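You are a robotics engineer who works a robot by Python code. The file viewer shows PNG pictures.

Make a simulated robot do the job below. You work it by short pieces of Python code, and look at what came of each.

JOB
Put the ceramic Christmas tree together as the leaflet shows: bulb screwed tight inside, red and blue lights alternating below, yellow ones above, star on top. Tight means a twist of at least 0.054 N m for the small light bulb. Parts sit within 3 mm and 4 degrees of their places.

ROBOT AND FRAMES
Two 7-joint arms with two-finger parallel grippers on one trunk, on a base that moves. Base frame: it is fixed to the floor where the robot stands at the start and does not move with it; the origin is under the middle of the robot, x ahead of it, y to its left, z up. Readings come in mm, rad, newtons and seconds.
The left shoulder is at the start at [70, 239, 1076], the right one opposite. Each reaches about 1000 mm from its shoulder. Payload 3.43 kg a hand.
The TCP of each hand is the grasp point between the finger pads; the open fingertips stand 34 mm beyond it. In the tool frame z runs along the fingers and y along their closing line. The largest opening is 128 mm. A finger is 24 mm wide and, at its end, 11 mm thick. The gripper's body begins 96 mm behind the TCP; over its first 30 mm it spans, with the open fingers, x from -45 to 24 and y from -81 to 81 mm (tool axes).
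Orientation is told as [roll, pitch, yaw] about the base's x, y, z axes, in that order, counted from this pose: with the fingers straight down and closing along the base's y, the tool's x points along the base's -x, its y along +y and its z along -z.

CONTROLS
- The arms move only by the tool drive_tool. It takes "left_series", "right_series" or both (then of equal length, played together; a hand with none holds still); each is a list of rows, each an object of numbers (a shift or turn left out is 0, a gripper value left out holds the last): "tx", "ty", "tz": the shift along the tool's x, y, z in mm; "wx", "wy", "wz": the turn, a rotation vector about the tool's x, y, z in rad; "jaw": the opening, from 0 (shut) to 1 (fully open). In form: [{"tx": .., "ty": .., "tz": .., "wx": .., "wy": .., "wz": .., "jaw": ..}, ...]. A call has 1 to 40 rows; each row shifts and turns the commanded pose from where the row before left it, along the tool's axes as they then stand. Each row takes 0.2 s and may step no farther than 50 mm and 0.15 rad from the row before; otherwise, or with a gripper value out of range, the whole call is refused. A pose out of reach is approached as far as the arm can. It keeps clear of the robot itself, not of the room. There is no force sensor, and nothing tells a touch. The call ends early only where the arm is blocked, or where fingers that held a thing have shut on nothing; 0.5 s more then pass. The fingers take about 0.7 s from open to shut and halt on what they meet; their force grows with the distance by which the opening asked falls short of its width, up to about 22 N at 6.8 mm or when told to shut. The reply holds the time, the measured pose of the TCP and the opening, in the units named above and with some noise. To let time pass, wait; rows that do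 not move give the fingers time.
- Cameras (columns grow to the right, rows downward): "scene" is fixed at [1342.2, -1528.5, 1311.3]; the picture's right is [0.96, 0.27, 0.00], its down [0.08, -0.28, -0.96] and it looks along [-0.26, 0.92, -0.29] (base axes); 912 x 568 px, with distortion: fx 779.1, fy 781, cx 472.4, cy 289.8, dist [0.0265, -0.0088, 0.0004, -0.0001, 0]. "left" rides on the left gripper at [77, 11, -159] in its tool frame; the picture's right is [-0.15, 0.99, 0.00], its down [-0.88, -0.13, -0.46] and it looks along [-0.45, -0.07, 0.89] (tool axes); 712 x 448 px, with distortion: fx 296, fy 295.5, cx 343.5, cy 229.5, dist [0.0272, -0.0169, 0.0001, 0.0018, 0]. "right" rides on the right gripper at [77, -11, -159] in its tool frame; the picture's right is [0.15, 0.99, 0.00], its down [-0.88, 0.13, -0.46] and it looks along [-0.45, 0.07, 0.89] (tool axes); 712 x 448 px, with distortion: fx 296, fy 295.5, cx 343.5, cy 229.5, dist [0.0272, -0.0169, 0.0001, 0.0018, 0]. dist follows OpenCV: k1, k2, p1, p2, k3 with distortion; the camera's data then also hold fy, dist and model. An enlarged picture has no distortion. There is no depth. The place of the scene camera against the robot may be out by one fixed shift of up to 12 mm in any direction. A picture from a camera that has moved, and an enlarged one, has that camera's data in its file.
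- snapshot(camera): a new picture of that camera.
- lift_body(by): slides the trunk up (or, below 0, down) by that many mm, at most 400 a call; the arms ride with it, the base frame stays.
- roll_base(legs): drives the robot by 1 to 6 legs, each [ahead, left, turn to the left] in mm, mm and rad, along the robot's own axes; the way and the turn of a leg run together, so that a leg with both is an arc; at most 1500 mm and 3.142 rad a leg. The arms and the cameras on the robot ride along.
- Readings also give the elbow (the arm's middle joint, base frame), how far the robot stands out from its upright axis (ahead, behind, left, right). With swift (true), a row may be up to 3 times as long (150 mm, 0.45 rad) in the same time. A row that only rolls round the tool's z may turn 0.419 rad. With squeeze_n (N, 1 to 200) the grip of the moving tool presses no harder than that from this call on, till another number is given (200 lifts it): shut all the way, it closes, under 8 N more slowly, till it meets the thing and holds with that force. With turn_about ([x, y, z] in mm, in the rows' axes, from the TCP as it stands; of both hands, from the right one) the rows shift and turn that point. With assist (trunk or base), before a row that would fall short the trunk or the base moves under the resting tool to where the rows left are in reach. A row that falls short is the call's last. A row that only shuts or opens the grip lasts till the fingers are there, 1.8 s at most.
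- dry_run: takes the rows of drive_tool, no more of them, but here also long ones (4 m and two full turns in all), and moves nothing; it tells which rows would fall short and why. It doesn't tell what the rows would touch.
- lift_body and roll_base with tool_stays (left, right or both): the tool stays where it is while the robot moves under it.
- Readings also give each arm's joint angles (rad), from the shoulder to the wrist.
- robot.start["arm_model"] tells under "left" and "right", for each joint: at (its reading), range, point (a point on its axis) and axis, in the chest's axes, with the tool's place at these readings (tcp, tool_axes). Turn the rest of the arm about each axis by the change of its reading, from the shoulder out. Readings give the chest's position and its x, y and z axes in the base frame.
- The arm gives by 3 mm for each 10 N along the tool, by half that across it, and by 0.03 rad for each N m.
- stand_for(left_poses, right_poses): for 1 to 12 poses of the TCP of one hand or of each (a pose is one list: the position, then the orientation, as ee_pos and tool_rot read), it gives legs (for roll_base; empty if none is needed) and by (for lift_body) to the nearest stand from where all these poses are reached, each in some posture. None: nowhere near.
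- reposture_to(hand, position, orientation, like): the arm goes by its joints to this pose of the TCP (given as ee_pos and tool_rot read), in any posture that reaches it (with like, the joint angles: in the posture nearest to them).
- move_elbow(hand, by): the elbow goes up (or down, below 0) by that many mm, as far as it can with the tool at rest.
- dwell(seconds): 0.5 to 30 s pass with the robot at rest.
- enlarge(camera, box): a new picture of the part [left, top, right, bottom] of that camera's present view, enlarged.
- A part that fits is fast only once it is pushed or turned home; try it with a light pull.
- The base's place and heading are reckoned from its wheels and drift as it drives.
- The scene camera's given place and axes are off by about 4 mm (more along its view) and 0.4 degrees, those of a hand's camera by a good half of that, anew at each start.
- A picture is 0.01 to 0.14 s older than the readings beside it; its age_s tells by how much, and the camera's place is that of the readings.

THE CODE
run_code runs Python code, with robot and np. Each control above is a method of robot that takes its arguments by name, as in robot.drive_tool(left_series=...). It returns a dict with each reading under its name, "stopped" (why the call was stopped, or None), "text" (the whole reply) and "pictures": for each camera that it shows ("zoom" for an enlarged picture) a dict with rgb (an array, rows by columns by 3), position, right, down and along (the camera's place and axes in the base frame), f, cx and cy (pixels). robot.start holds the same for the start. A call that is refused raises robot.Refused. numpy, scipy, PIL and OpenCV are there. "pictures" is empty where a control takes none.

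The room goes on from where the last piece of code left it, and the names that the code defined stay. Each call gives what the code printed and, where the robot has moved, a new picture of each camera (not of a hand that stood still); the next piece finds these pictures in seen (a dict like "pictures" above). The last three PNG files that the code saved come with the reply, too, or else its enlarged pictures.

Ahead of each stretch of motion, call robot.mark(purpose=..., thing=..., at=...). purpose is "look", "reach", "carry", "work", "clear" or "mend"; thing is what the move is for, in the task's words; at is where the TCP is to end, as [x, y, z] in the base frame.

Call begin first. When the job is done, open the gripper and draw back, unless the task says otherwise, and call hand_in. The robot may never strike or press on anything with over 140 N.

Request:
begin()

```text
The code runs in /workdir/runs/start0.
time: 0.0
left_ee_pos: [613.8, 221.3, 1031.3]
left_tool_rot: [0.0, 0.002, 0.002]
left_opening: 128.0
left_joint angles: [1.655, 0.634, -1.175, 1.649, 1.679, -2.009, 1.054]
left_elbow: [431.7, 469.7, 1121.4]
right_ee_pos: [509.3, -271.2, 1077.6]
right_tool_rot: [0.001, 0.001, 0.001]
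right_opening: 128.2
right_joint angles: [1.81, 0.843, -1.208, 1.927, -1.206, 2.007, -1.946]
right_elbow: [365.5, -536.7, 1159.2]
trunk travel left (down, up): [-557.0, 383.0]
robot x, y, heading: [-3.0, 0.6, -0.001]
stands out: [669.0, 299.0, 552.0, 620.0]
chest position: [3.6, -0.1, 1079.9]
chest axes: [[1.0, 0.0, -0.0042], [0.0, 1.0, 0.0003], [0.0042, -0.0003, 1.0]]
at 0 s; pictures: scene, right, left
```

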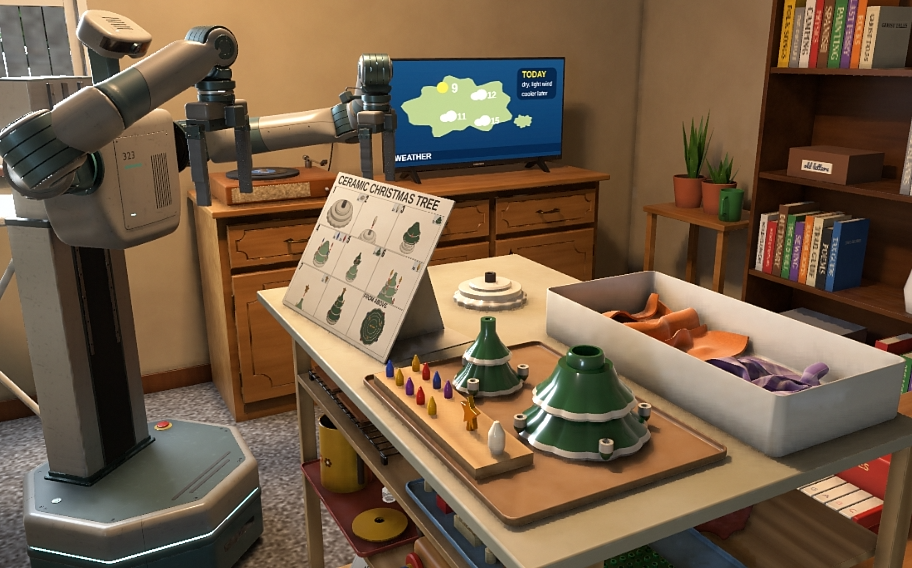

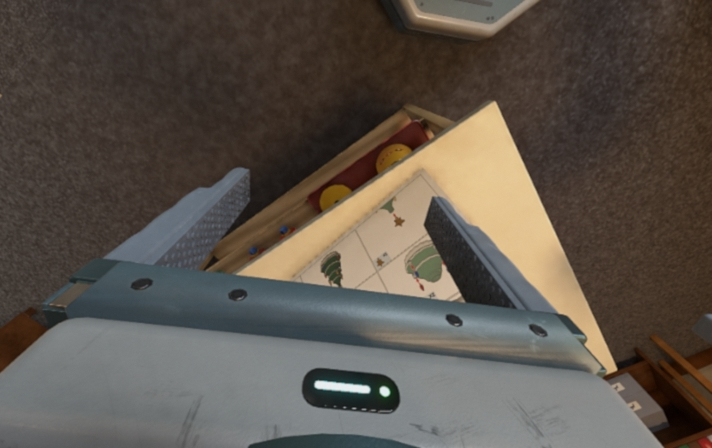

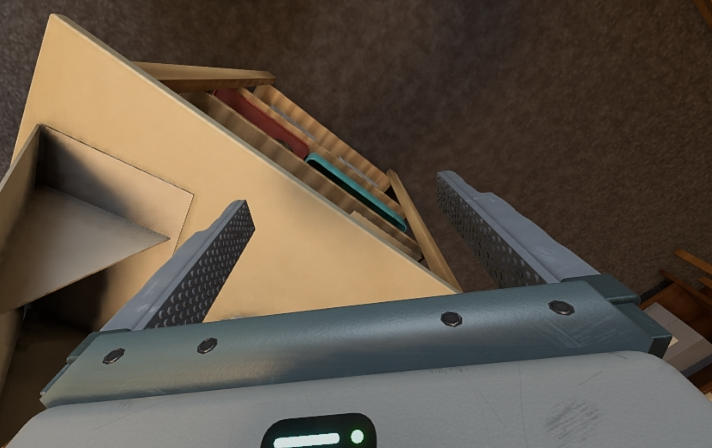

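```python
from PIL import Image
import cv2
print(robot.start.keys())
print(robot.start['arm_model'])
for k,p in robot.start['pictures'].items():
    print(k,{a:(b if a!='rgb' else b.shape) for a,b in p.items()})
def zoom(cam,box,name):
    r=robot.enlarge(camera=cam,box=box)
    p=r['pictures']['zoom']
    Image.fromarray(p['rgb']).save(name+'.png')
    return p
z1=zoom('scene',[270,160,470,370],'z1')
z2=zoom('scene',[360,300,670,500],'z2')
z3=zoom('scene',[430,250,550,330],'z3')
print({a:(b if a!='rgb' else b.shape) for a,b in z1.items()})
```

```text
dict_keys(['stopped', 'text', 'time', 'left_ee_pos', 'left_tool_rot', 'left_opening', 'left_joint angles', 'left_elbow', 'right_ee_pos', 'right_tool_rot', 'right_opening', 'right_joint angles', 'right_elbow', 'trunk travel left (down, up)', 'robot x, y, heading', 'stands out', 'chest position', 'chest axes', 'pictures', 'arm_model'])
{'left': {'at': [1.6551, 0.63303, -1.17373, 1.64864, 1.6797, -2.00818, 1.05418], 'range': [[-1.15192, 2.96706], [-0.40143, 2.56563], [-2.56563, 2.56563], [0.03491, 2.51327], [-2.86234, 2.86234], [-2.00713, 2.00713], [-3.00197, 3.00197]], 'point': [[65.5, 163.6, -3.4], [65.5, 239.7, -3.4], [168.7, 315.8, 5.7], [426.1, 468.9, 41.2], [501.5, 401.5, 90.6], [603.4, 221.3, 188.3], [603.8, 221.3, 133.3]], 'axis': [[0.0, -1.0, 0.0003], [-0.0885, 0.0003, 0.9961], [-0.8031, -0.5916, -0.0712], [0.3095, -0.312, -0.8983], [-0.4452, 0.7871, -0.4268], [-0.8689, -0.4949, -0.0064], [-0.0073, 0.0, 1.0]], 'slides': [False, False, False, False, False, False, False], 'tcp': [605.1, 221.3, -47.7], 'tool_axes': [[-1.0, -0.0011, -0.0073], [-0.0011, 1.0, 0.0], [0.0073, 0.0, -1.0]]}, 'right': {'at': [1.80991, 0.84212, -1.20812, 1.92702, -1.20655, 2.00626, -1.94587], 'range': [[-1.15192, 2.96706], [-0.40143, 2.56563],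 [-2.56563, 2.56563], [0.03491, 2.51327], [-2.86234, 2.86234], [-2.00713, 2.00713], [-3.00197, 3.00197]], 'point': [[65.5, -163.0, -3.3], [65.5, -239.1, -3.3], [148.5, -335.0, 17.3], [361.6, -538.4, 82.2], [423.6, -463.3, 138.6], [498.9, -270.1, 235.7], [499.3, -270.2, 180.7]], 'axis': [[0.0, -1.0, 0.0003], [0.2409, -0.0003, -0.9706], [0.6463, -0.746, 0.1606], [-0.4821, -0.236, 0.8437], [0.3291, 0.8438, 0.424], [-0.9304, 0.3664, -0.0069], [0.0073, -0.0003, -1.0]], 'slides': [False, False, False, False, False, False, False], 'tcp': [500.6, -270.2, -0.3], 'tool_axes': [[-1.0, -0.0001, -0.0073], [0.0, 1.0, -0.0003], [0.0073, -0.0003, -1.0]]}}
scene {'position': array([ 1342.2, -1528.5,  1311.3]), 'right': array([0.9632, 0.2687, 0.    ]), 'down': array([ 0.0781, -0.2798, -0.9569]), 'along': array([-0.2571,  0.9217, -0.2905]), 'f': 779.1, 'cx': 472.4, 'cy': 289.8, 'fy': 781.0, 'dist': array([ 0.0265, -0.0088,  0.0004, -0.0001,  0.    ]), 'model': 'radial', 'age_s': 0.059, 'rgb': (568, 912, 3)}
right {'position': array([ 434.2, -283. , 1238.8]), 'right': array([-0.1475,  0.9891, -0.001 ]), 'down': array([0.8804, 0.1317, 0.4556]), 'along': array([ 0.4507,  0.0663, -0.8902]), 'f': 296.0, 'cx': 343.5, 'cy': 229.5, 'fy': 295.5, 'dist': array([ 0.0272, -0.0169,  0.0001,  0.0018,  0.    ]), 'model': 'radial', 'age_s': 0.048, 'rgb': (448, 712, 3)}
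left {'position': array([ 537.9,  232.7, 1189.3]), 'right': array([ 0.1446,  0.9895, -0.001 ]), 'down': array([ 0.8813, -0.1284,  0.4549]), 'along': array([ 0.45  , -0.0667, -0.8906]), 'f': 296.0, 'cx': 343.5, 'cy': 229.5, 'fy': 295.5, 'dist': array([ 0.0272, -0.0169,  0.0001,  0.0018,  0.    ]), 'model': 'radial', 'age_s': 0.043, 'rgb': (448, 712, 3)}
{'position': array([ 1342.2, -1528.5,  1311.3]), 'right': array([0.9632, 0.2687, 0.    ]), 'down': array([ 0.0781, -0.2798, -0.9569]), 'along': array([-0.2571,  0.9217, -0.2905]), 'f': 2127.4, 'cx': 735.0, 'cy': 353.2, 'age_s': 0.059, 'rgb': (572, 912, 3)}
at 0 s; pictures: z1.png, z2.png, z3.png
```

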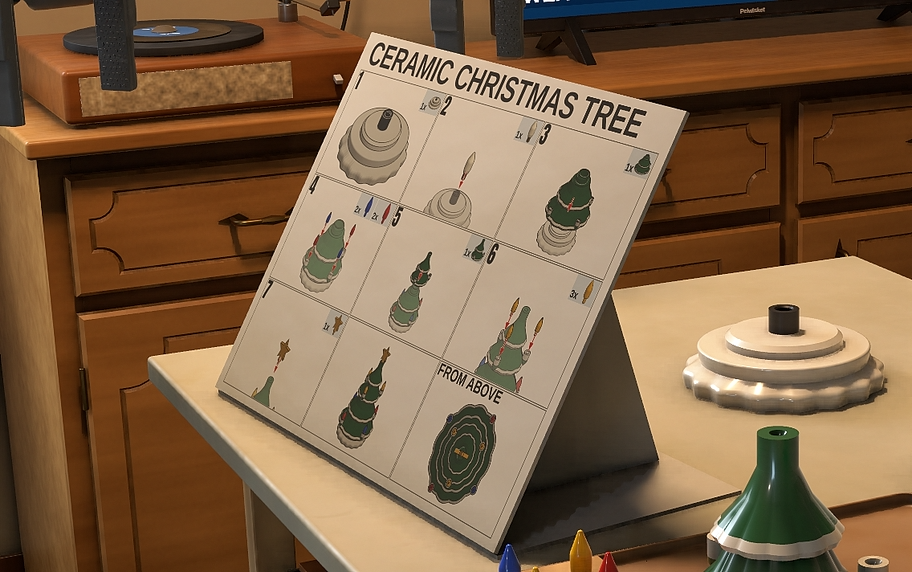

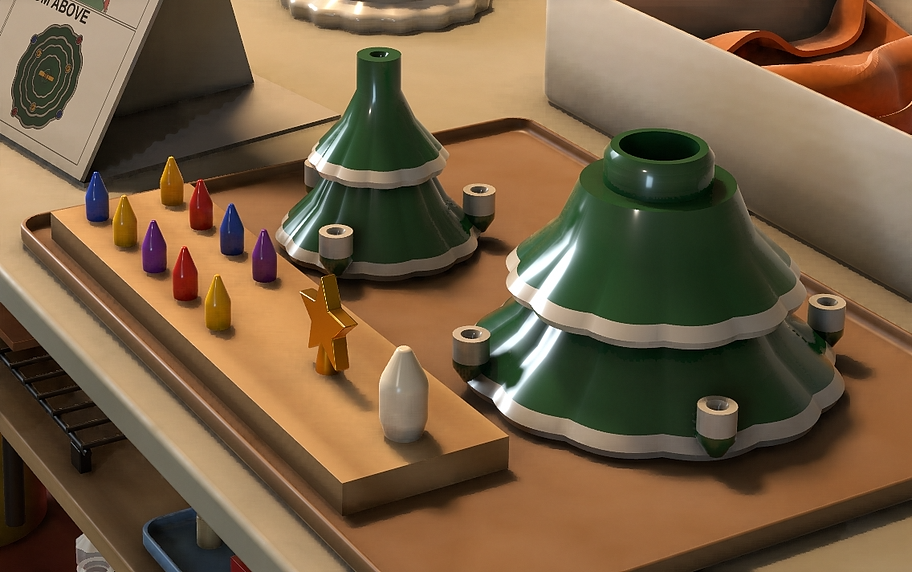

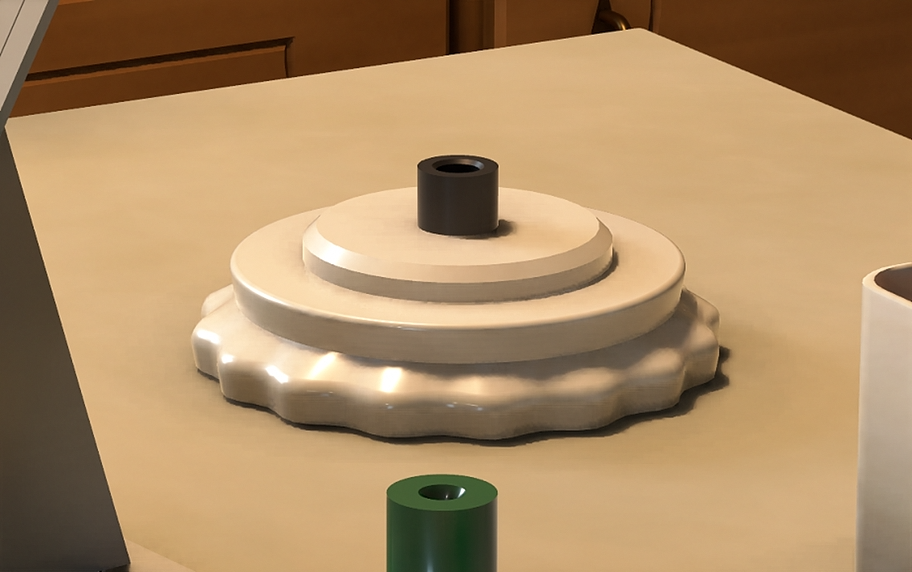

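```python
za=zoom('scene',[315,180,455,265],'z1')
zb=zoom('scene',[290,230,430,315],'z2')
zc=zoom('scene',[280,280,420,365],'z3')
```

```text
at 0 s; pictures: z1.png, z2.png, z3.png
```

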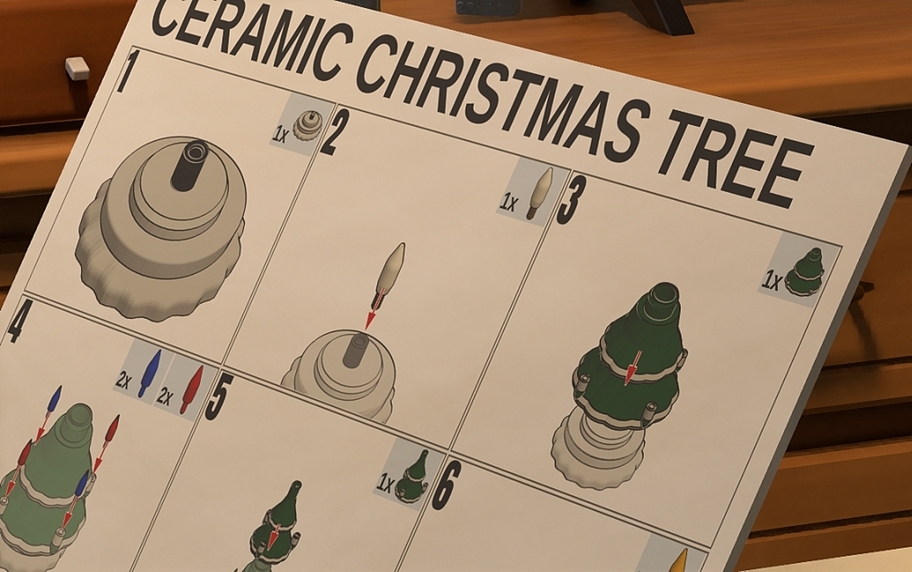

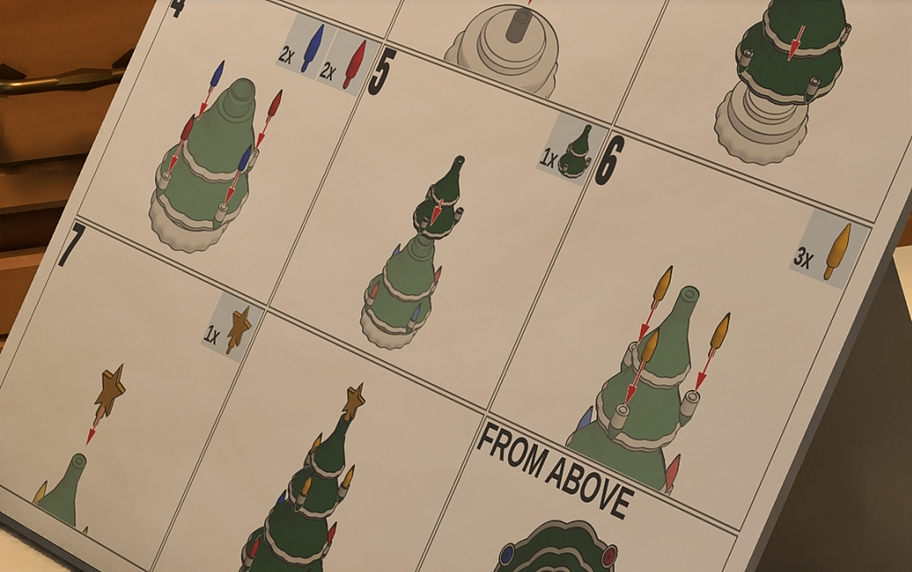

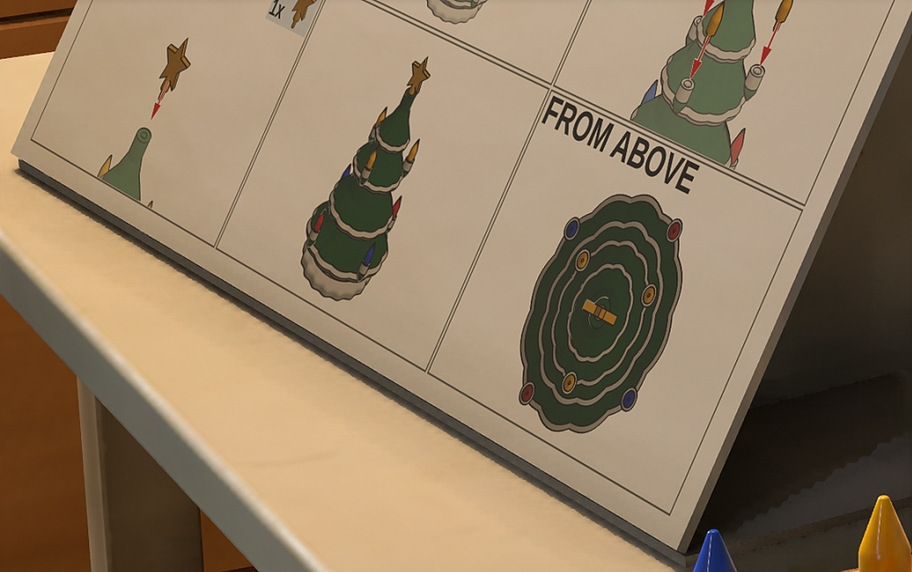

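```python
zd=zoom('scene',[340,285,412,360],'z1')
print(zd['f'],zd['cx'],zd['cy'], zc['f'],zc['cx'],zc['cy'])
def conv(p,a,b): return [(p[0]-a['cx'])/a['f']*b['f']+b['cx'],(p[1]-a['cy'])/a['f']*b['f']+b['cy']]
src=np.float32([conv(p,zc,zd) for p in [[553,88],[803,209],[671,513],[428,371]]])
H=cv2.getPerspectiveTransform(src,np.float32([[0,0],[900,0],[900,800],[0,800]]))
Image.fromarray(cv2.warpPerspective(zd['rgb'],H,(900,800),flags=cv2.INTER_CUBIC)).save('z2.png')
ze=zoom('scene',[370,340,520,470],'z3')
```

```text
5953.3 1192.1 36.6 5084.3 1253.6 73.0
at 0 s; pictures: z1.png, z2.png, z3.png
```

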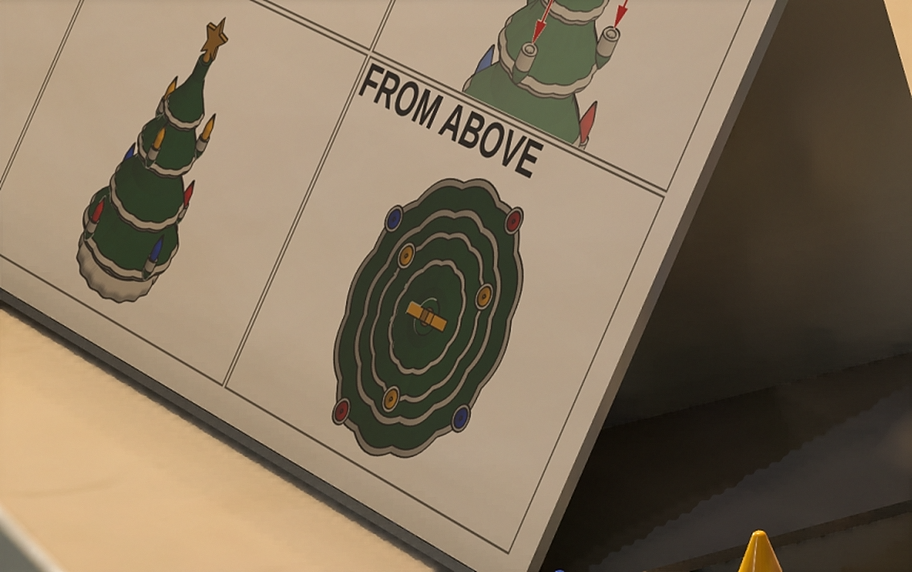

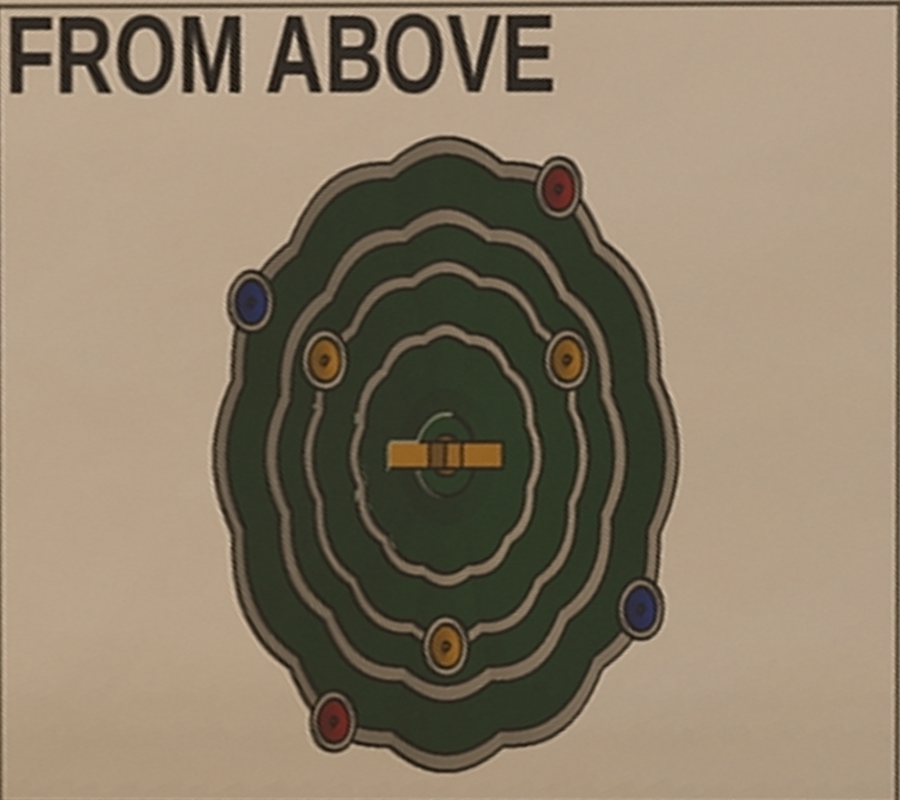

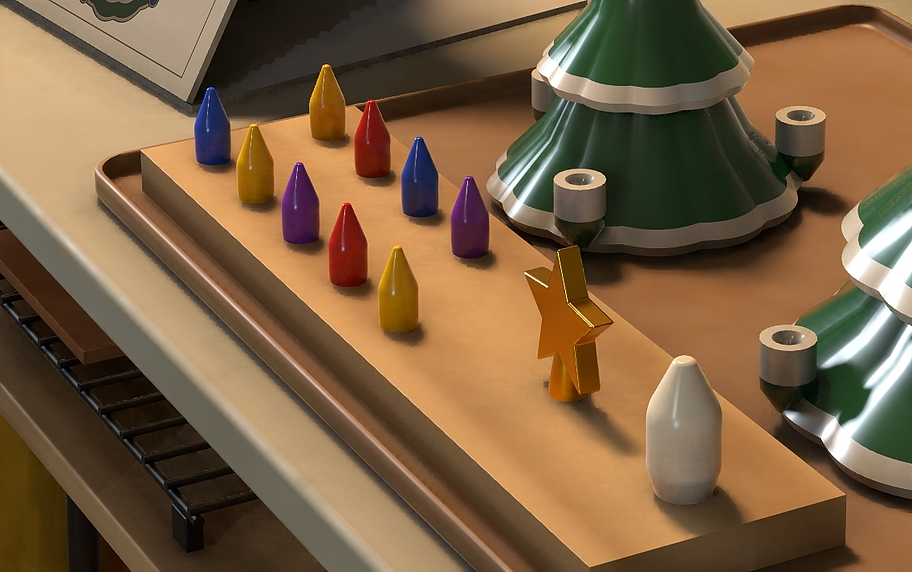

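```python
from scipy.spatial.transform import Rotation as Rot
from scipy.optimize import least_squares
np.set_printoptions(precision=2,suppress=True,linewidth=160)
def Kof(p): return np.array([[p['f'],0,p['cx']],[0,p.get('fy',p['f']),p['cy']],[0,0,1.]])
def Rc(p):
    M=np.array([p['right'],p['down'],p['along']],float).T
    u,s,vt=np.linalg.svd(M); return u@vt
def ray(p,uv):
    d=p.get('dist',None)
    n=cv2.undistortPoints(np.array([[uv]],float),Kof(p),None if d is None else np.array(d,float))[0,0]
    v=Rc(p)@np.array([n[0],n[1],1.]); return np.array(p['position'],float),v/np.linalg.norm(v)
def proj(p,X):
    X=np.atleast_2d(np.array(X,float)); Y=(X-p['position'])@Rc(p)
    d=p.get('dist',None)
    uv,_=cv2.projectPoints(Y,np.zeros(3),np.zeros(3),Kof(p),np.zeros(5) if d is None else np.array(d,float))
    return uv[:,0,:]
def onz(p,uv,z):
    o,v=ray(p,uv); return o+v*(z-o[2])/v[2]
def tri(obs):
    A=np.zeros((3,3));b=np.zeros(3)
    for p,uv in obs:
        o,v=ray(p,uv);M=np.eye(3)-np.outer(v,v);A+=M;b+=M@o
    X=np.linalg.solve(A,b)
    return X,[round(float(np.linalg.norm(np.cross(X-ray(p,uv)[0],ray(p,uv)[1]))),2) for p,uv in obs]
S0=robot.start['pictures']
print(tri([(z1,[148,359]),(S0['right'],[495,101]),(S0['left'],[52,14])]))
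print(tri([(S0['right'],[495,101]),(S0['left'],[52,14])]))
zr=zoom('right',[380,70,560,220],'z1')
zl=zoom('left',[0,0,240,260],'z2')
zs=zoom('scene',[240,260,460,380],'z3')
```

```text
(array([434.66, -70.8 , 802.07]), [7.4, 6.82, 3.97])
(array([431.22, -74.4 , 795.19]), [1.9, 1.9])
at 0 s; pictures: z1.png, z2.png, z3.png
```

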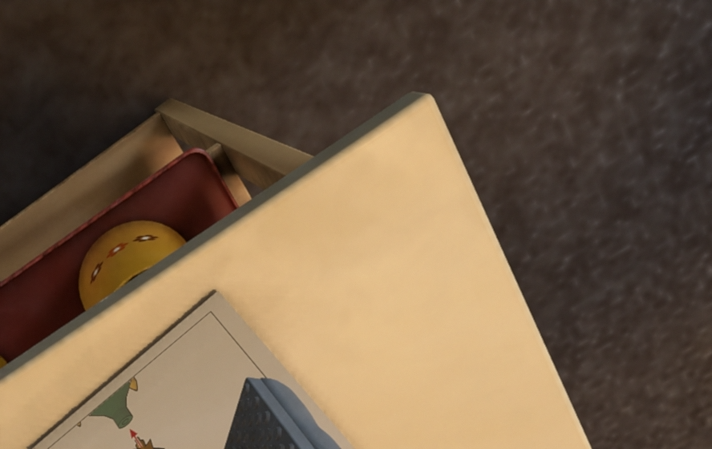

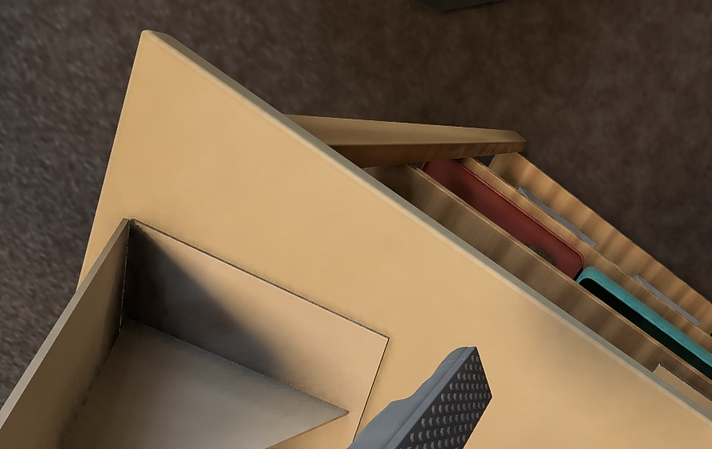

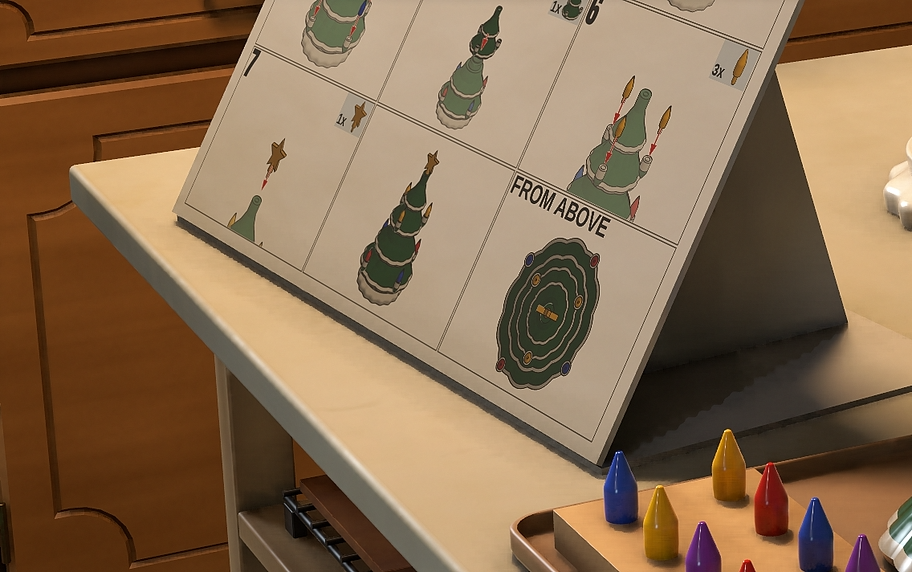

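```python
print(tri([(zr,[430,95]),(zl,[142,31])]), tri([(zr,[430,95]),(zl,[142,31]),(zs,[70,166])]))
print(tri([(zr,[216,291]),(zl,[124,219])]), tri([(zr,[216,291]),(zl,[124,219]),(zs,[173,211])]))
sc=S0['scene']
ZT=808
for n,uv in dict(c1=[257,292],c2=[516,254],c3=[515,568],edge=[912,440],box1=[547,330],box2=[778,458],box3=[897,412],tray1=[364,381],tray2=[538,343],tray3=[727,458],tray4=[512,528],leaf_a=[283,305],leaf_b=[386,364],leaf_c=[480,341]).items():
    print(n,onz(sc,uv,ZT))
print('base',onz(z3,[458,340],ZT+10))
print('lower',onz(z2,[655,370],ZT+8),'upper',onz(z2,[380,240],ZT+8))
for n,uv in dict(b1=[212,160],y1=[255,200],p1=[300,238],r1=[348,281],y2=[398,326],y3=[327,136],r2=[372,172],b2=[420,211],p2=[470,252],star=[568,394],bulb=[684,490]).items():
    print(n,onz(ze,uv,ZT+25))
print(proj(sc,[[613.8,221.3+70,1031.3-34],[613.8,221.3-70,1031.3-34],[509.3,-271.2+70,1077.6-34],[509.3,-271.2-70,1077.6-34]]))
zg1=zoom('scene',[170,120,290,220],'z1')
zg2=zoom('scene',[320,100,440,200],'z2')
zg3=zoom('scene',[500,330,670,470],'z3')
```

```text
(array([431.57, -75.25, 796.91]), [2.03, 2.03]) (array([435.09, -71.55, 804.02]), [7.02, 4.15, 7.59])
(array([ 534.08, -150.07,  803.25]), [0.71, 0.71]) (array([ 536.49, -145.59,  810.07]), [6.94, 3.52, 8.24])
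c1 [444.91 -74.75 808.  ]
c2 [920.21 409.24 808.  ]
c3 [1200.89 -859.9   808.  ]
edge [1658.17 -444.2   808.  ]
box1 [1103.84 -146.24  808.  ]
box2 [1479.92 -546.58  808.  ]
box3 [1658.72 -354.84  808.  ]
tray1 [ 864.22 -462.47  808.  ]
tray2 [1100.61 -219.1   808.  ]
tray3 [1416.51 -564.79  808.  ]
tray4 [1182.5  -792.65  808.  ]
leaf_a [ 545.29 -142.63  808.  ]
leaf_b [ 871.76 -386.39  808.  ]
leaf_c [ 996.52 -237.56  808.  ]
base [957.13  -7.58 818.  ]
lower [1229.55 -551.01  816.  ] upper [1063.93 -437.46  816.  ]
b1 [ 919.23 -488.27  833.  ]
y1 [ 945.96 -516.53  833.  ]
p1 [ 971.37 -541.62  833.  ]
r1 [ 997.7  -568.77  833.  ]
y2 [1023.66 -595.63  833.  ]
y3 [ 950.82 -457.05  833.  ]
r2 [ 976.66 -483.17  833.  ]
b2 [1002.99 -510.1   833.  ]
p2 [1029.07 -536.96  833.  ]
star [1087.62 -625.82  833.  ]
bulb [1135.47 -673.94  833.  ]
[[387.63 183.67]
 [365.58 192.93]
 [242.68 196.69]
 [199.89 210.09]]
at 0 s; pictures: z1.png, z2.png, z3.png
```

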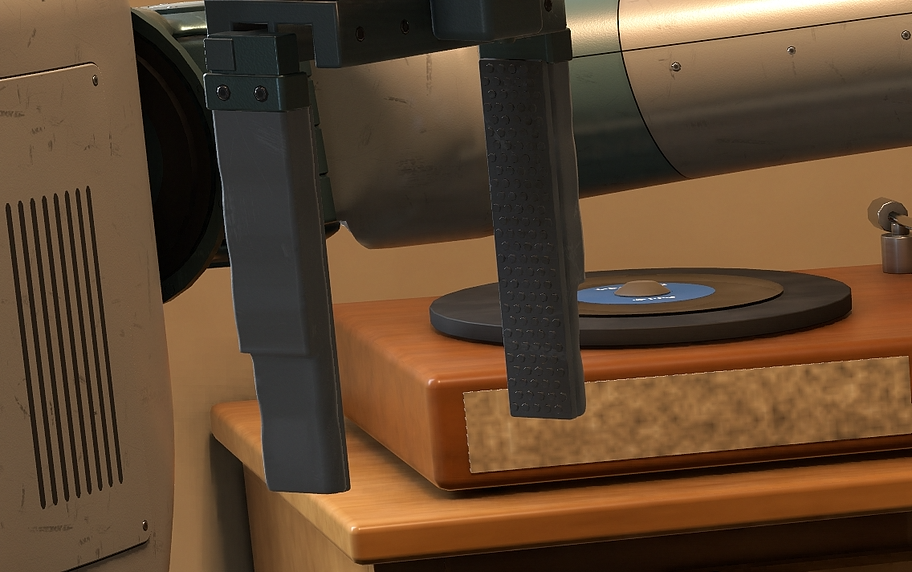

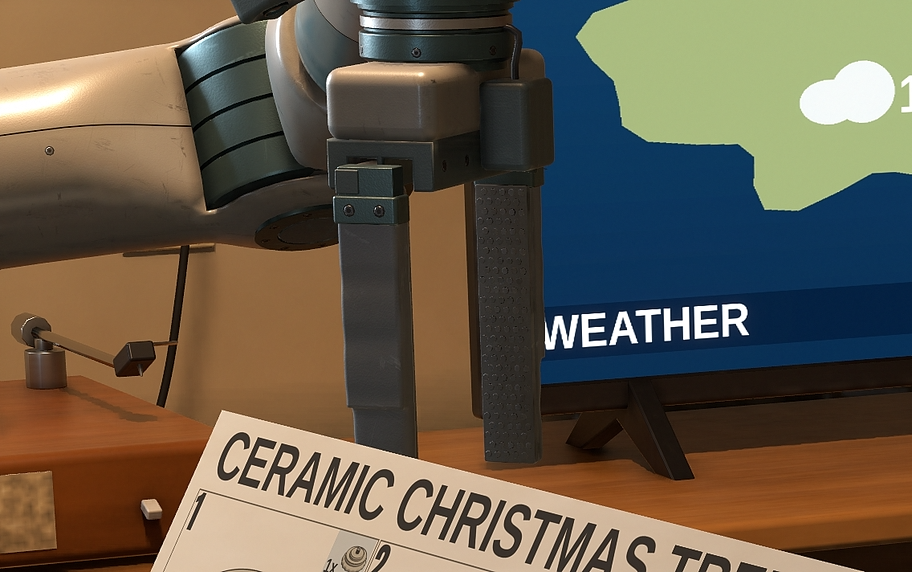

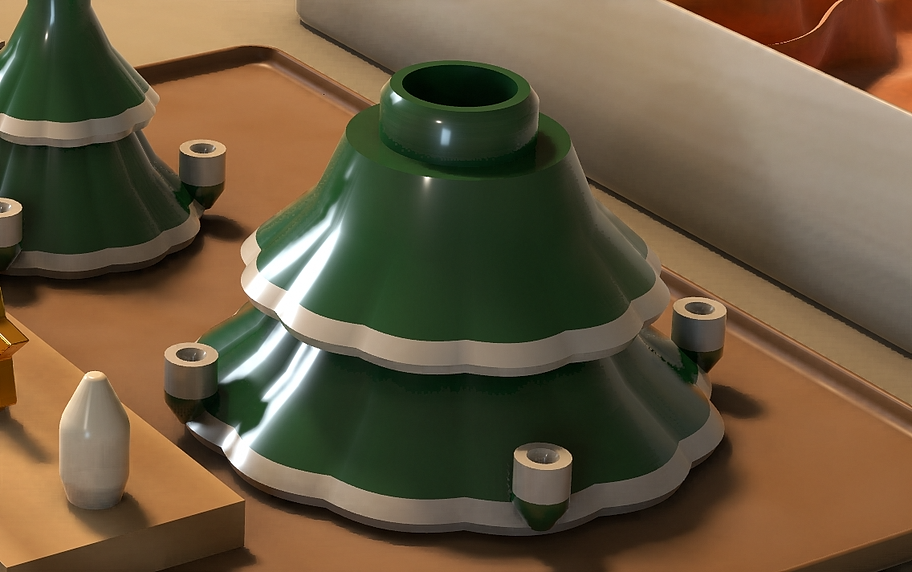

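```python
print(proj(zg1,[[509.3-12,-271.2+64,1043.6],[509.3+12,-271.2+64,1043.6],[509.3-12,-271.2-75,1043.6],[509.3+12,-271.2-75,1043.6],[509.3+12,-271.2-64,1043.6]]),zg1['f'])
print(proj(zg2,[[613.8-12,221.3+64,997.3],[613.8+12,221.3+64,997.3]]),zg2['f'])
print(proj(zs,[[431.57,-75.25,796.91],[534.08,-150.07,803.25]]),zs['f'])
zb1=zoom('scene',[0,340,360,568],'z1')
zb2=zoom('scene',[250,330,630,568],'z2')
zb3=zoom('right',[180,0,620,280],'z3')
```

```text
[[486.24 439.29]
 [549.31 442.68]
 [240.12 515.81]
 [307.94 519.85]
 [328.67 513.23]] 4472.4
[[468.62 478.78]
 [520.03 481.16]] 4468.7
[[ 48.96 187.72]
 [150.91 234.89]] 3237.9
at 0 s; pictures: z1.png, z2.png, z3.png
```

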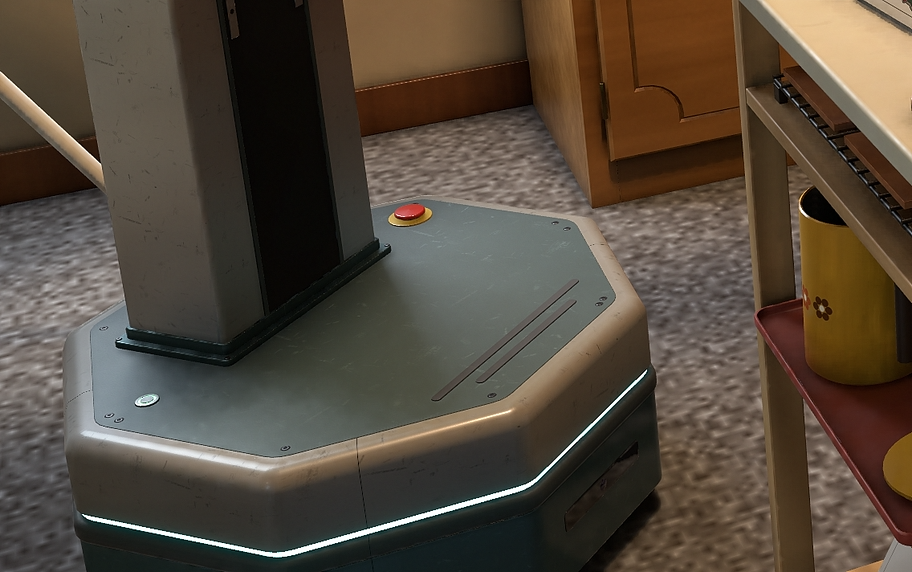

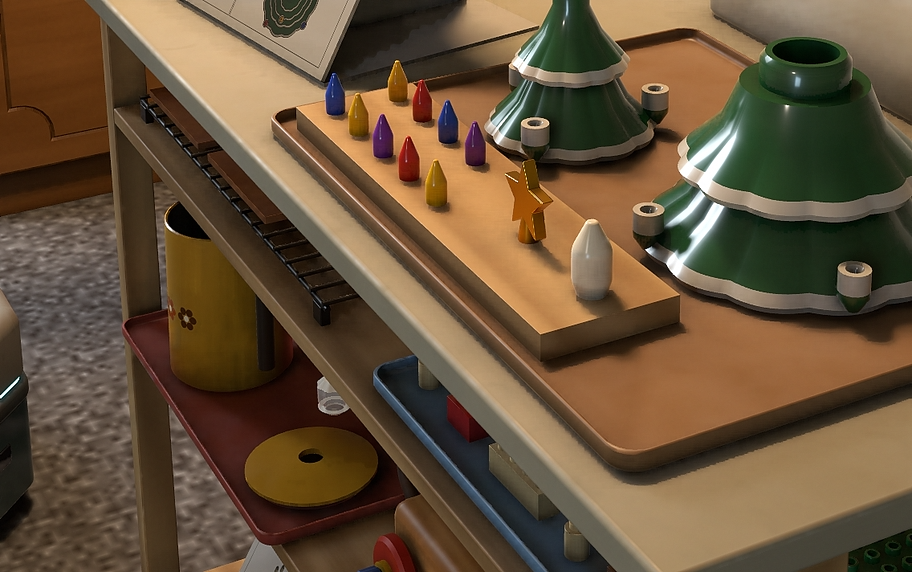

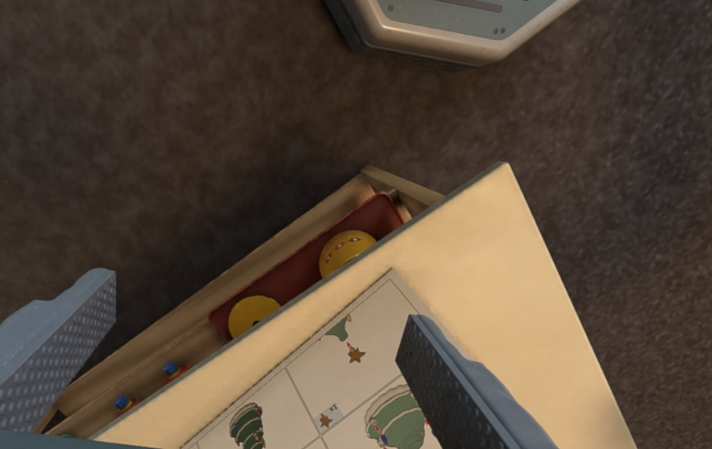

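```python
SC_DP=-7.7*sc['right']+8.0*sc['down']; SC_DR=np.zeros(3)
def fixs(p):
    q=dict(p); q['position']=p['position']+SC_DP
    R=Rot.from_rotvec(SC_DR).as_matrix()@Rc(p)
    q['right'],q['down'],q['along']=R[:,0],R[:,1],R[:,2]; return q
print(tri([(zr,[430,95]),(zl,[142,31]),(fixs(zs),[70,166])]))
print(tri([(zr,[216,291]),(zl,[124,219]),(fixs(zs),[173,211])]))
ZT=799
s=fixs(sc)
C=onz(fixs(zs),[70,166],ZT); c2=onz(fixs(z3),[641,28],ZT); c3=onz(fixs(zb2),[658,572],ZT)
U=(c3-C)/np.linalg.norm(c3-C); V=np.cross([0,0,1],U)
print(C,c2,c3,np.degrees(np.arctan2(U[1],U[0])),np.degrees(np.arctan2(*(c2-C)[[1,0]])))
def uv_(X): return np.array([(X-C)@U,(X-C)@V,X[2]])
for n,uv in dict(c2=[516,254],edge=[912,440],box1=[547,330],box2=[778,458],box3=[897,412],tray1=[364,381],tray2=[538,343],tray3=[727,458],tray4=[512,528],leaf_a=[283,305],leaf_b=[386,364],leaf_c=[480,341]).items():
    print(n,uv_(onz(s,uv,ZT)))
# leaflet top corners: same u as the bottom corners
def onu(p,uv,u):
    o,v=ray(p,uv); t=(u-(o-C)@U)/(v@U); return o+t*v
la=uv_(onz(fixs(z1),[217,388],ZT+5)); lb=uv_(onz(fixs(z1),[497,554],ZT+5)); print(la,lb)
print('leaf top',uv_(onu(fixs(z1),[372,32],la[0])),uv_(onu(fixs(z1),[686,110],lb[0])))
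print('leg foot',uv_(onz(zb3,[367,168],0)), 'robot base',onz(zb3,[355,55],30),onz(zb3,[480,68],30))
for px,pr in [([537,487],[362,47]),([647,372],[500,62])]:
    print(tri([(fixs(zb1),px),(zb3,pr)]))
for px in [[82,516],[275,555],[533,487],[647,372]]: print(onz(fixs(zb1),px,190))
print('base',uv_(onz(fixs(z3),[458,340],ZT+10)))
print('lower',uv_(onz(fixs(z2),[655,370],ZT+8)),'upper',uv_(onz(fixs(z2),[380,240],ZT+8)))
for n,uv in dict(b1=[212,160],y1=[255,200],p1=[300,238],r1=[348,281],y2=[398,326],y3=[327,136],r2=[372,172],b2=[420,211],p2=[470,252],star=[568,394],bulb=[684,490]).items():
    print(n,uv_(onz(fixs(ze),uv,ZT+25)))
print('red tray',tri([(fixs(zb2),[122,325]),(zb3,[385,193])]),uv_(tri([(fixs(zb2),[122,325]),(zb3,[385,193])])[0]))
```

```text
(array([432.67, -74.1 , 799.1 ]), [2.6, 2.66, 2.36])
(array([ 534.8 , -148.64,  805.54]), [2.16, 1.58, 2.59])
[432.31 -69.51 799.  ] [911.74 410.61 799.  ] [1203.24 -861.2   799.  ] -45.76109905289348 45.041111385789776
c2 [ -8.76 678.48 799.  ]
edge [1120.52  611.6   799.  ]
box1 [518.72 421.82 799.  ]
box2 [1069.38  411.94  799.  ]
box3 [1056.72  674.51  799.  ]
tray1 [578.27  28.48 799.  ]
tray2 [568.8  368.53 799.  ]
tray3 [1038.11  353.65  799.  ]
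tray4 [1038.09   26.15  799.  ]
leaf_a [125.42  23.11 799.  ]
leaf_b [528.89  87.12 799.  ]
leaf_c [509.25 280.85 799.  ]
[124.27  22.49 804.  ] [537.87  82.07 804.  ]
leaf top [ 124.27  160.54 1067.25] [ 537.87  215.3  1068.89]
leg foot [14.99 69.79  0.  ] robot base [ 277.82 -116.97   30.  ] [261.15 154.76  30.  ]
(array([ 289.13, -126.05,  190.73]), [5.47, 5.47])
(array([261.26, 139.41, 159.75]), [4.42, 4.42])
[ -92.7  -277.93  190.  ]
[ 123.28 -278.93  190.  ]
[ 289.36 -123.22  190.  ]
[286.66  91.98 190.  ]
base [316.42 413.47 809.  ]
lower [897.4  229.01 807.  ] upper [699.96 189.47 807.  ]
b1 [635.14  50.01 824.  ]
y1 [674.15  49.44 824.  ]
p1 [709.94  50.15 824.  ]
r1 [747.87  50.07 824.  ]
y2 [785.33  49.93 824.  ]
y3 [634.81  94.55 824.  ]
r2 [671.66  94.84 824.  ]
b2 [709.43  94.92 824.  ]
p2 [746.97  94.86 824.  ]
star [851.77  74.76 824.  ]
bulb [919.82  75.48 824.  ]
red tray (array([509.03, -68.39, 379.07]), [0.32, 0.32]) [ 52.72  55.75 379.07]
at 0 s; pictures: none, as the robot has not moved
```

```python
AM=robot.start['arm_model']['left']
def fk(q,AM=AM):
    R=np.eye(3);t=np.zeros(3);pts=[]
    for i in range(7):
        p=np.array(AM['point'][i]);a=np.array(AM['axis'][i]);a=a/np.linalg.norm(a)
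        pts.append(R@p+t)
        Ri=Rot.from_rotvec(a*(q[i]-AM['at'][i])).as_matrix()
        t=t+R@(p-Ri@p);R=R@Ri
    return R@np.array(AM['tcp'])+t,R@np.array(AM['tool_axes']).T,np.array(pts)
for e in [0.035,0.3,0.5,0.8,1.0,1.3,1.65,2.0,2.3,2.51]:
    q=list(AM['at']);q[3]=e;P=fk(q)[2];print(e,round(np.linalg.norm(P[5]-P[1])))
def W(u,v,z): return np.array([*(C+u*U+v*V)[:2],z])
tg=dict(b1=(635,50,862),b1up=(635,50,1000),y2=(785,50,862),bulb=(920,75,875),lower=(897,229,945),upper=(700,189,940),base=(316,413,900),far=(316-30,413+88,905),top=(316,413,1170))
for au,av,h,zs_ in [(480,-330,0,1326),(540,-370,0,1326),(520,-400,0,1326),(560,-380,0.2,1326),(600,-360,0.35,1326),(640,-330,0.5,1326),(680,-310,0.65,1326)]:
    A=W(au,av,0);sh=A+Rot.from_rotvec([0,0,h]).apply([70,239,zs_]);rh=A+Rot.from_rotvec([0,0,h]).apply([509,-271,0])
    print((au,av,h),A,{k:round(np.linalg.norm(W(*x)+[0,0,236]-sh)) for k,x in tg.items()},uv_(rh))
```

```text
0.035 766
0.3 766
0.5 758
0.8 731
1.0 704
1.3 651
1.65 571
2.0 475
2.3 381
2.51 312
(480, -330, 0) [ 530.76 -643.62    0.  ] {'b1': 394, 'b1up': 334, 'y2': 511, 'bulb': 631, 'lower': 655, 'upper': 481, 'base': 561, 'far': 645, 'top': 534} [1029.26 -154.4     0.  ]
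(540, -370, 0) [ 543.96 -714.51    0.  ] {'b1': 375, 'b1up': 311, 'y2': 478, 'bulb': 592, 'lower': 630, 'upper': 468, 'base': 606, 'far': 692, 'top': 581} [1089.26 -194.4     0.  ]
(520, -400, 0) [ 508.52 -721.11    0.  ] {'b1': 403, 'b1up': 345, 'y2': 506, 'bulb': 621, 'lower': 664, 'upper': 502, 'base': 631, 'far': 717, 'top': 607} [1069.26 -224.4     0.  ]
(560, -380, 0.2) [ 550.75 -735.82    0.  ] {'b1': 409, 'b1up': 351, 'y2': 511, 'bulb': 625, 'lower': 669, 'upper': 509, 'base': 639, 'far': 726, 'top': 615} [1063.42  -98.78    0.  ]
(600, -360, 0.35) [ 592.99 -750.52    0.  ] {'b1': 405, 'b1up': 346, 'y2': 504, 'bulb': 617, 'lower': 663, 'upper': 506, 'base': 647, 'far': 734, 'top': 624} [1055.75   -6.7     0.  ]
(640, -330, 0.5) [ 642.38 -758.25    0.  ] {'b1': 395, 'b1up': 335, 'y2': 491, 'bulb': 602, 'lower': 650, 'upper': 496, 'base': 650, 'far': 737, 'top': 627} [1037.83   87.43    0.  ]
(680, -310, 0.65) [ 684.62 -772.96    0.  ] {'b1': 393, 'b1up': 332, 'y2': 481, 'bulb': 590, 'lower': 643, 'upper': 495, 'base': 667, 'far': 754, 'top': 644} [1010.98  162.2     0.  ]
at 0 s; pictures: none, as the robot has not moved
```

```python
img=S0['right']['rgb'].copy()
A=W(480,-330,0)
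oc=np.array([[290,120],[120,280],[-120,280],[-290,120],[-290,-120],[-120,-280],[120,-280],[290,-120]])
pts=proj(S0['right'],np.c_[oc+A[:2],np.zeros(8)])
img=np.clip(img.astype(float)*1.6,0,255).astype(np.uint8)
cv2.polylines(img,[np.int32(pts)],True,(0,255,0),1)
Image.fromarray(img).save('z1.png')
print(A)
print(robot.stand_for(left_poses=[[*W(*x),0,0,0] for x in tg.values()]))
```

```text
[ 530.76 -643.62    0.  ]
{'stopped': None, 'text': 'legs: [[525.0, -525.0, 0.0], [0.0, 0.0, -0.262]]\nby: 0.0', 'legs': [[525.0, -525.0, 0.0], [0.0, 0.0, -0.262]], 'by': 0.0, 'pictures': {}}
at 0 s; pictures: scene, z1.png
```

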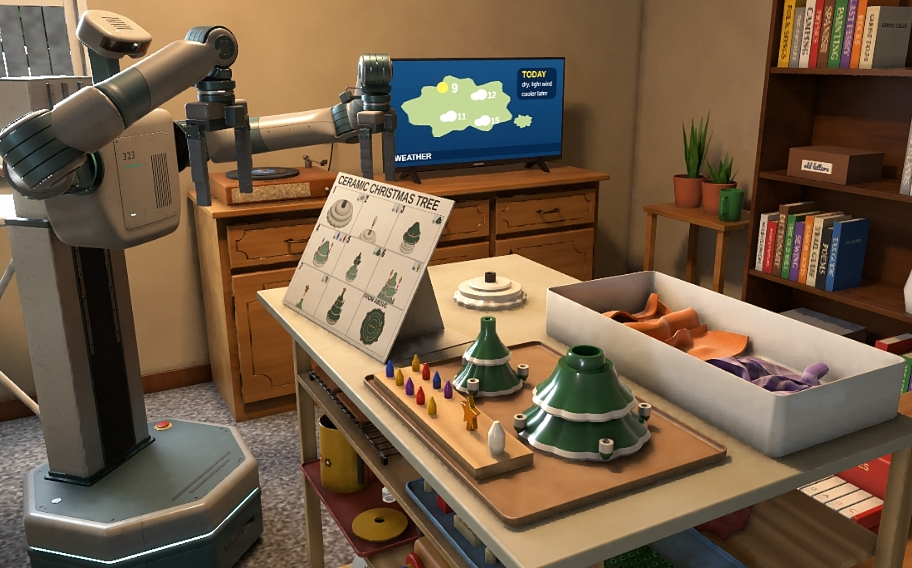

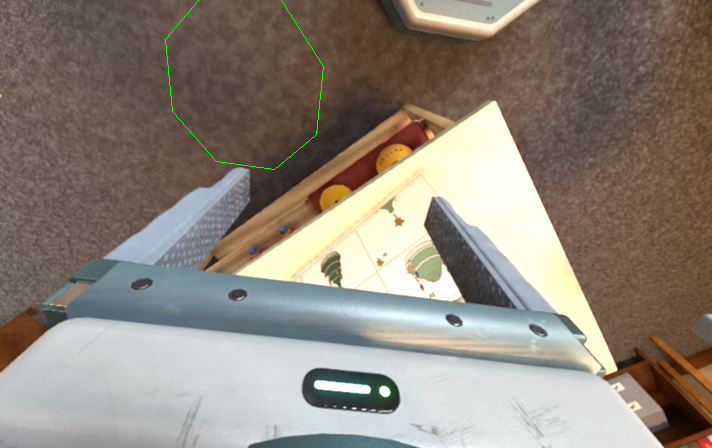

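```python
A=W(490,-330,0)
robot.mark(purpose='reach',thing='small light bulb',at=[float(A[0]+617),float(A[1]+221),1321.])
r=robot.lift_body(by=290);print(r['text'])
r=robot.roll_base(legs=[[float(A[0]+3),float(A[1]),0]]);print(r['text'])
last=r
```

```text
time: 4.3
left_ee_pos: [614.3, 221.2, 1319.8]
left_tool_rot: [0.0, 0.002, 0.002]
left_opening: 128.0
left_joint angles: [1.658, 0.635, -1.176, 1.649, 1.682, -2.007, 1.054]
left_elbow: [430.5, 470.9, 1411.8]
right_ee_pos: [510.1, -270.5, 1368.1]
right_tool_rot: [0.001, 0.001, 0.001]
right_opening: 128.2
right_joint angles: [1.815, 0.843, -1.213, 1.929, -1.201, 2.004, -1.944]
right_elbow: [369.1, -540.7, 1448.0]
trunk travel left (down, up): [-847.0, 93.0]
robot x, y, heading: [-3.0, 0.6, -0.001]
stands out: [670.0, 299.0, 553.0, 620.0]
chest position: [5.3, -0.2, 1369.1]
chest axes: [[1.0, 0.0, -0.0043], [0.0, 1.0, 0.0003], [0.0043, -0.0003, 1.0]]
time: 9.6
left_ee_pos: [1171.2, -418.0, 1321.0]
left_tool_rot: [0.001, 0.003, 0.012]
left_opening: 128.0
left_joint angles: [1.658, 0.634, -1.176, 1.651, 1.684, -2.009, 1.056]
left_elbow: [984.3, -171.8, 1409.3]
right_ee_pos: [1072.1, -910.6, 1368.6]
right_tool_rot: [0.0, 0.003, 0.013]
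right_opening: 128.2
right_joint angles: [1.815, 0.843, -1.211, 1.929, -1.201, 2.005, -1.944]
right_elbow: [931.9, -1182.6, 1450.8]
trunk travel left (down, up): [-845.0, 95.0]
robot x, y, heading: [557.8, -647.0, 0.015]
stands out: [669.0, 299.0, 553.0, 620.0]
chest position: [565.5, -647.0, 1368.7]
chest axes: [[0.9999, 0.0119, -0.004], [-0.0119, 0.9999, 0.0001], [0.004, 0.0, 1.0]]
at 10 s; pictures: scene, right, left
```

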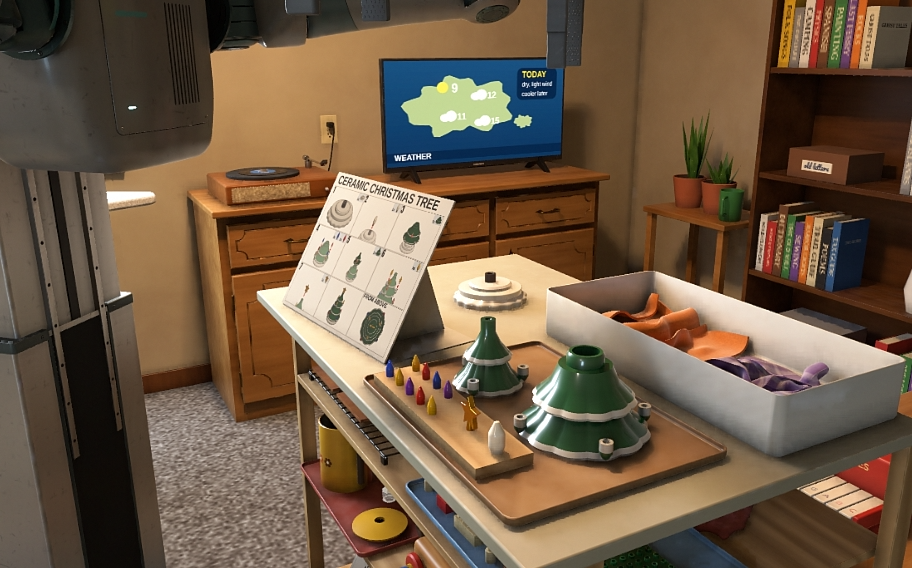

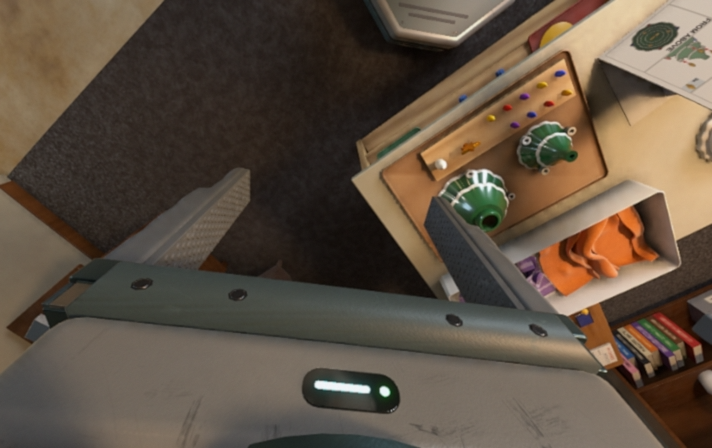

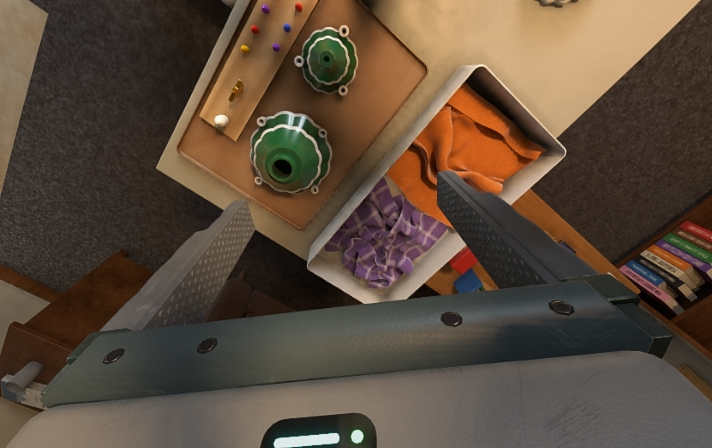

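```python
def zoom(cam,box,name=None):
    r=robot.enlarge(camera=cam,box=[float(b) for b in box])
    p=r['pictures']['zoom']
    if name: Image.fromarray(p['rgb']).save(name+'.png')
    return p
r=robot.snapshot(camera='left');print(r.keys(), r['text'])
for i in range(4):
    p=robot.snapshot(camera='left')['pictures']['left'];print(p['position'],p['along'].tolist(),p['right'].tolist())
LA1=zoom('left',[195,0,375,113],'z1')
LA2=zoom('left',[185,95,365,208],'z2')
RA1=zoom('right',[420,60,610,180],'z3')
print({a:(b if a!='rgb' else b.shape) for a,b in LA1.items()})
```

```text
dict_keys(['stopped', 'text', 'taken', 'pictures']) taken
[1094.5 -408.6 1481.1] [0.4505, -0.0597, -0.8908] [0.134, 0.991, 0.0013]
[1094.5 -408.6 1481.1] [0.4505, -0.0597, -0.8908] [0.134, 0.991, 0.0013]
[1094.5 -408.6 1481.1] [0.4505, -0.0597, -0.8908] [0.134, 0.991, 0.0013]
[1094.5 -408.6 1481.1] [0.4505, -0.0597, -0.8908] [0.134, 0.991, 0.0013]
{'position': array([1094.5, -408.6, 1481.1]), 'right': array([0.13, 0.99, 0.  ]), 'down': array([ 0.88, -0.12,  0.45]), 'along': array([ 0.45, -0.06, -0.89]), 'f': 1177.2, 'cx': 587.5, 'cy': 908.1, 'age_s': 0.036, 'rgb': (449, 712, 3)}
at 10 s; pictures: z1.png, z2.png, z3.png
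```

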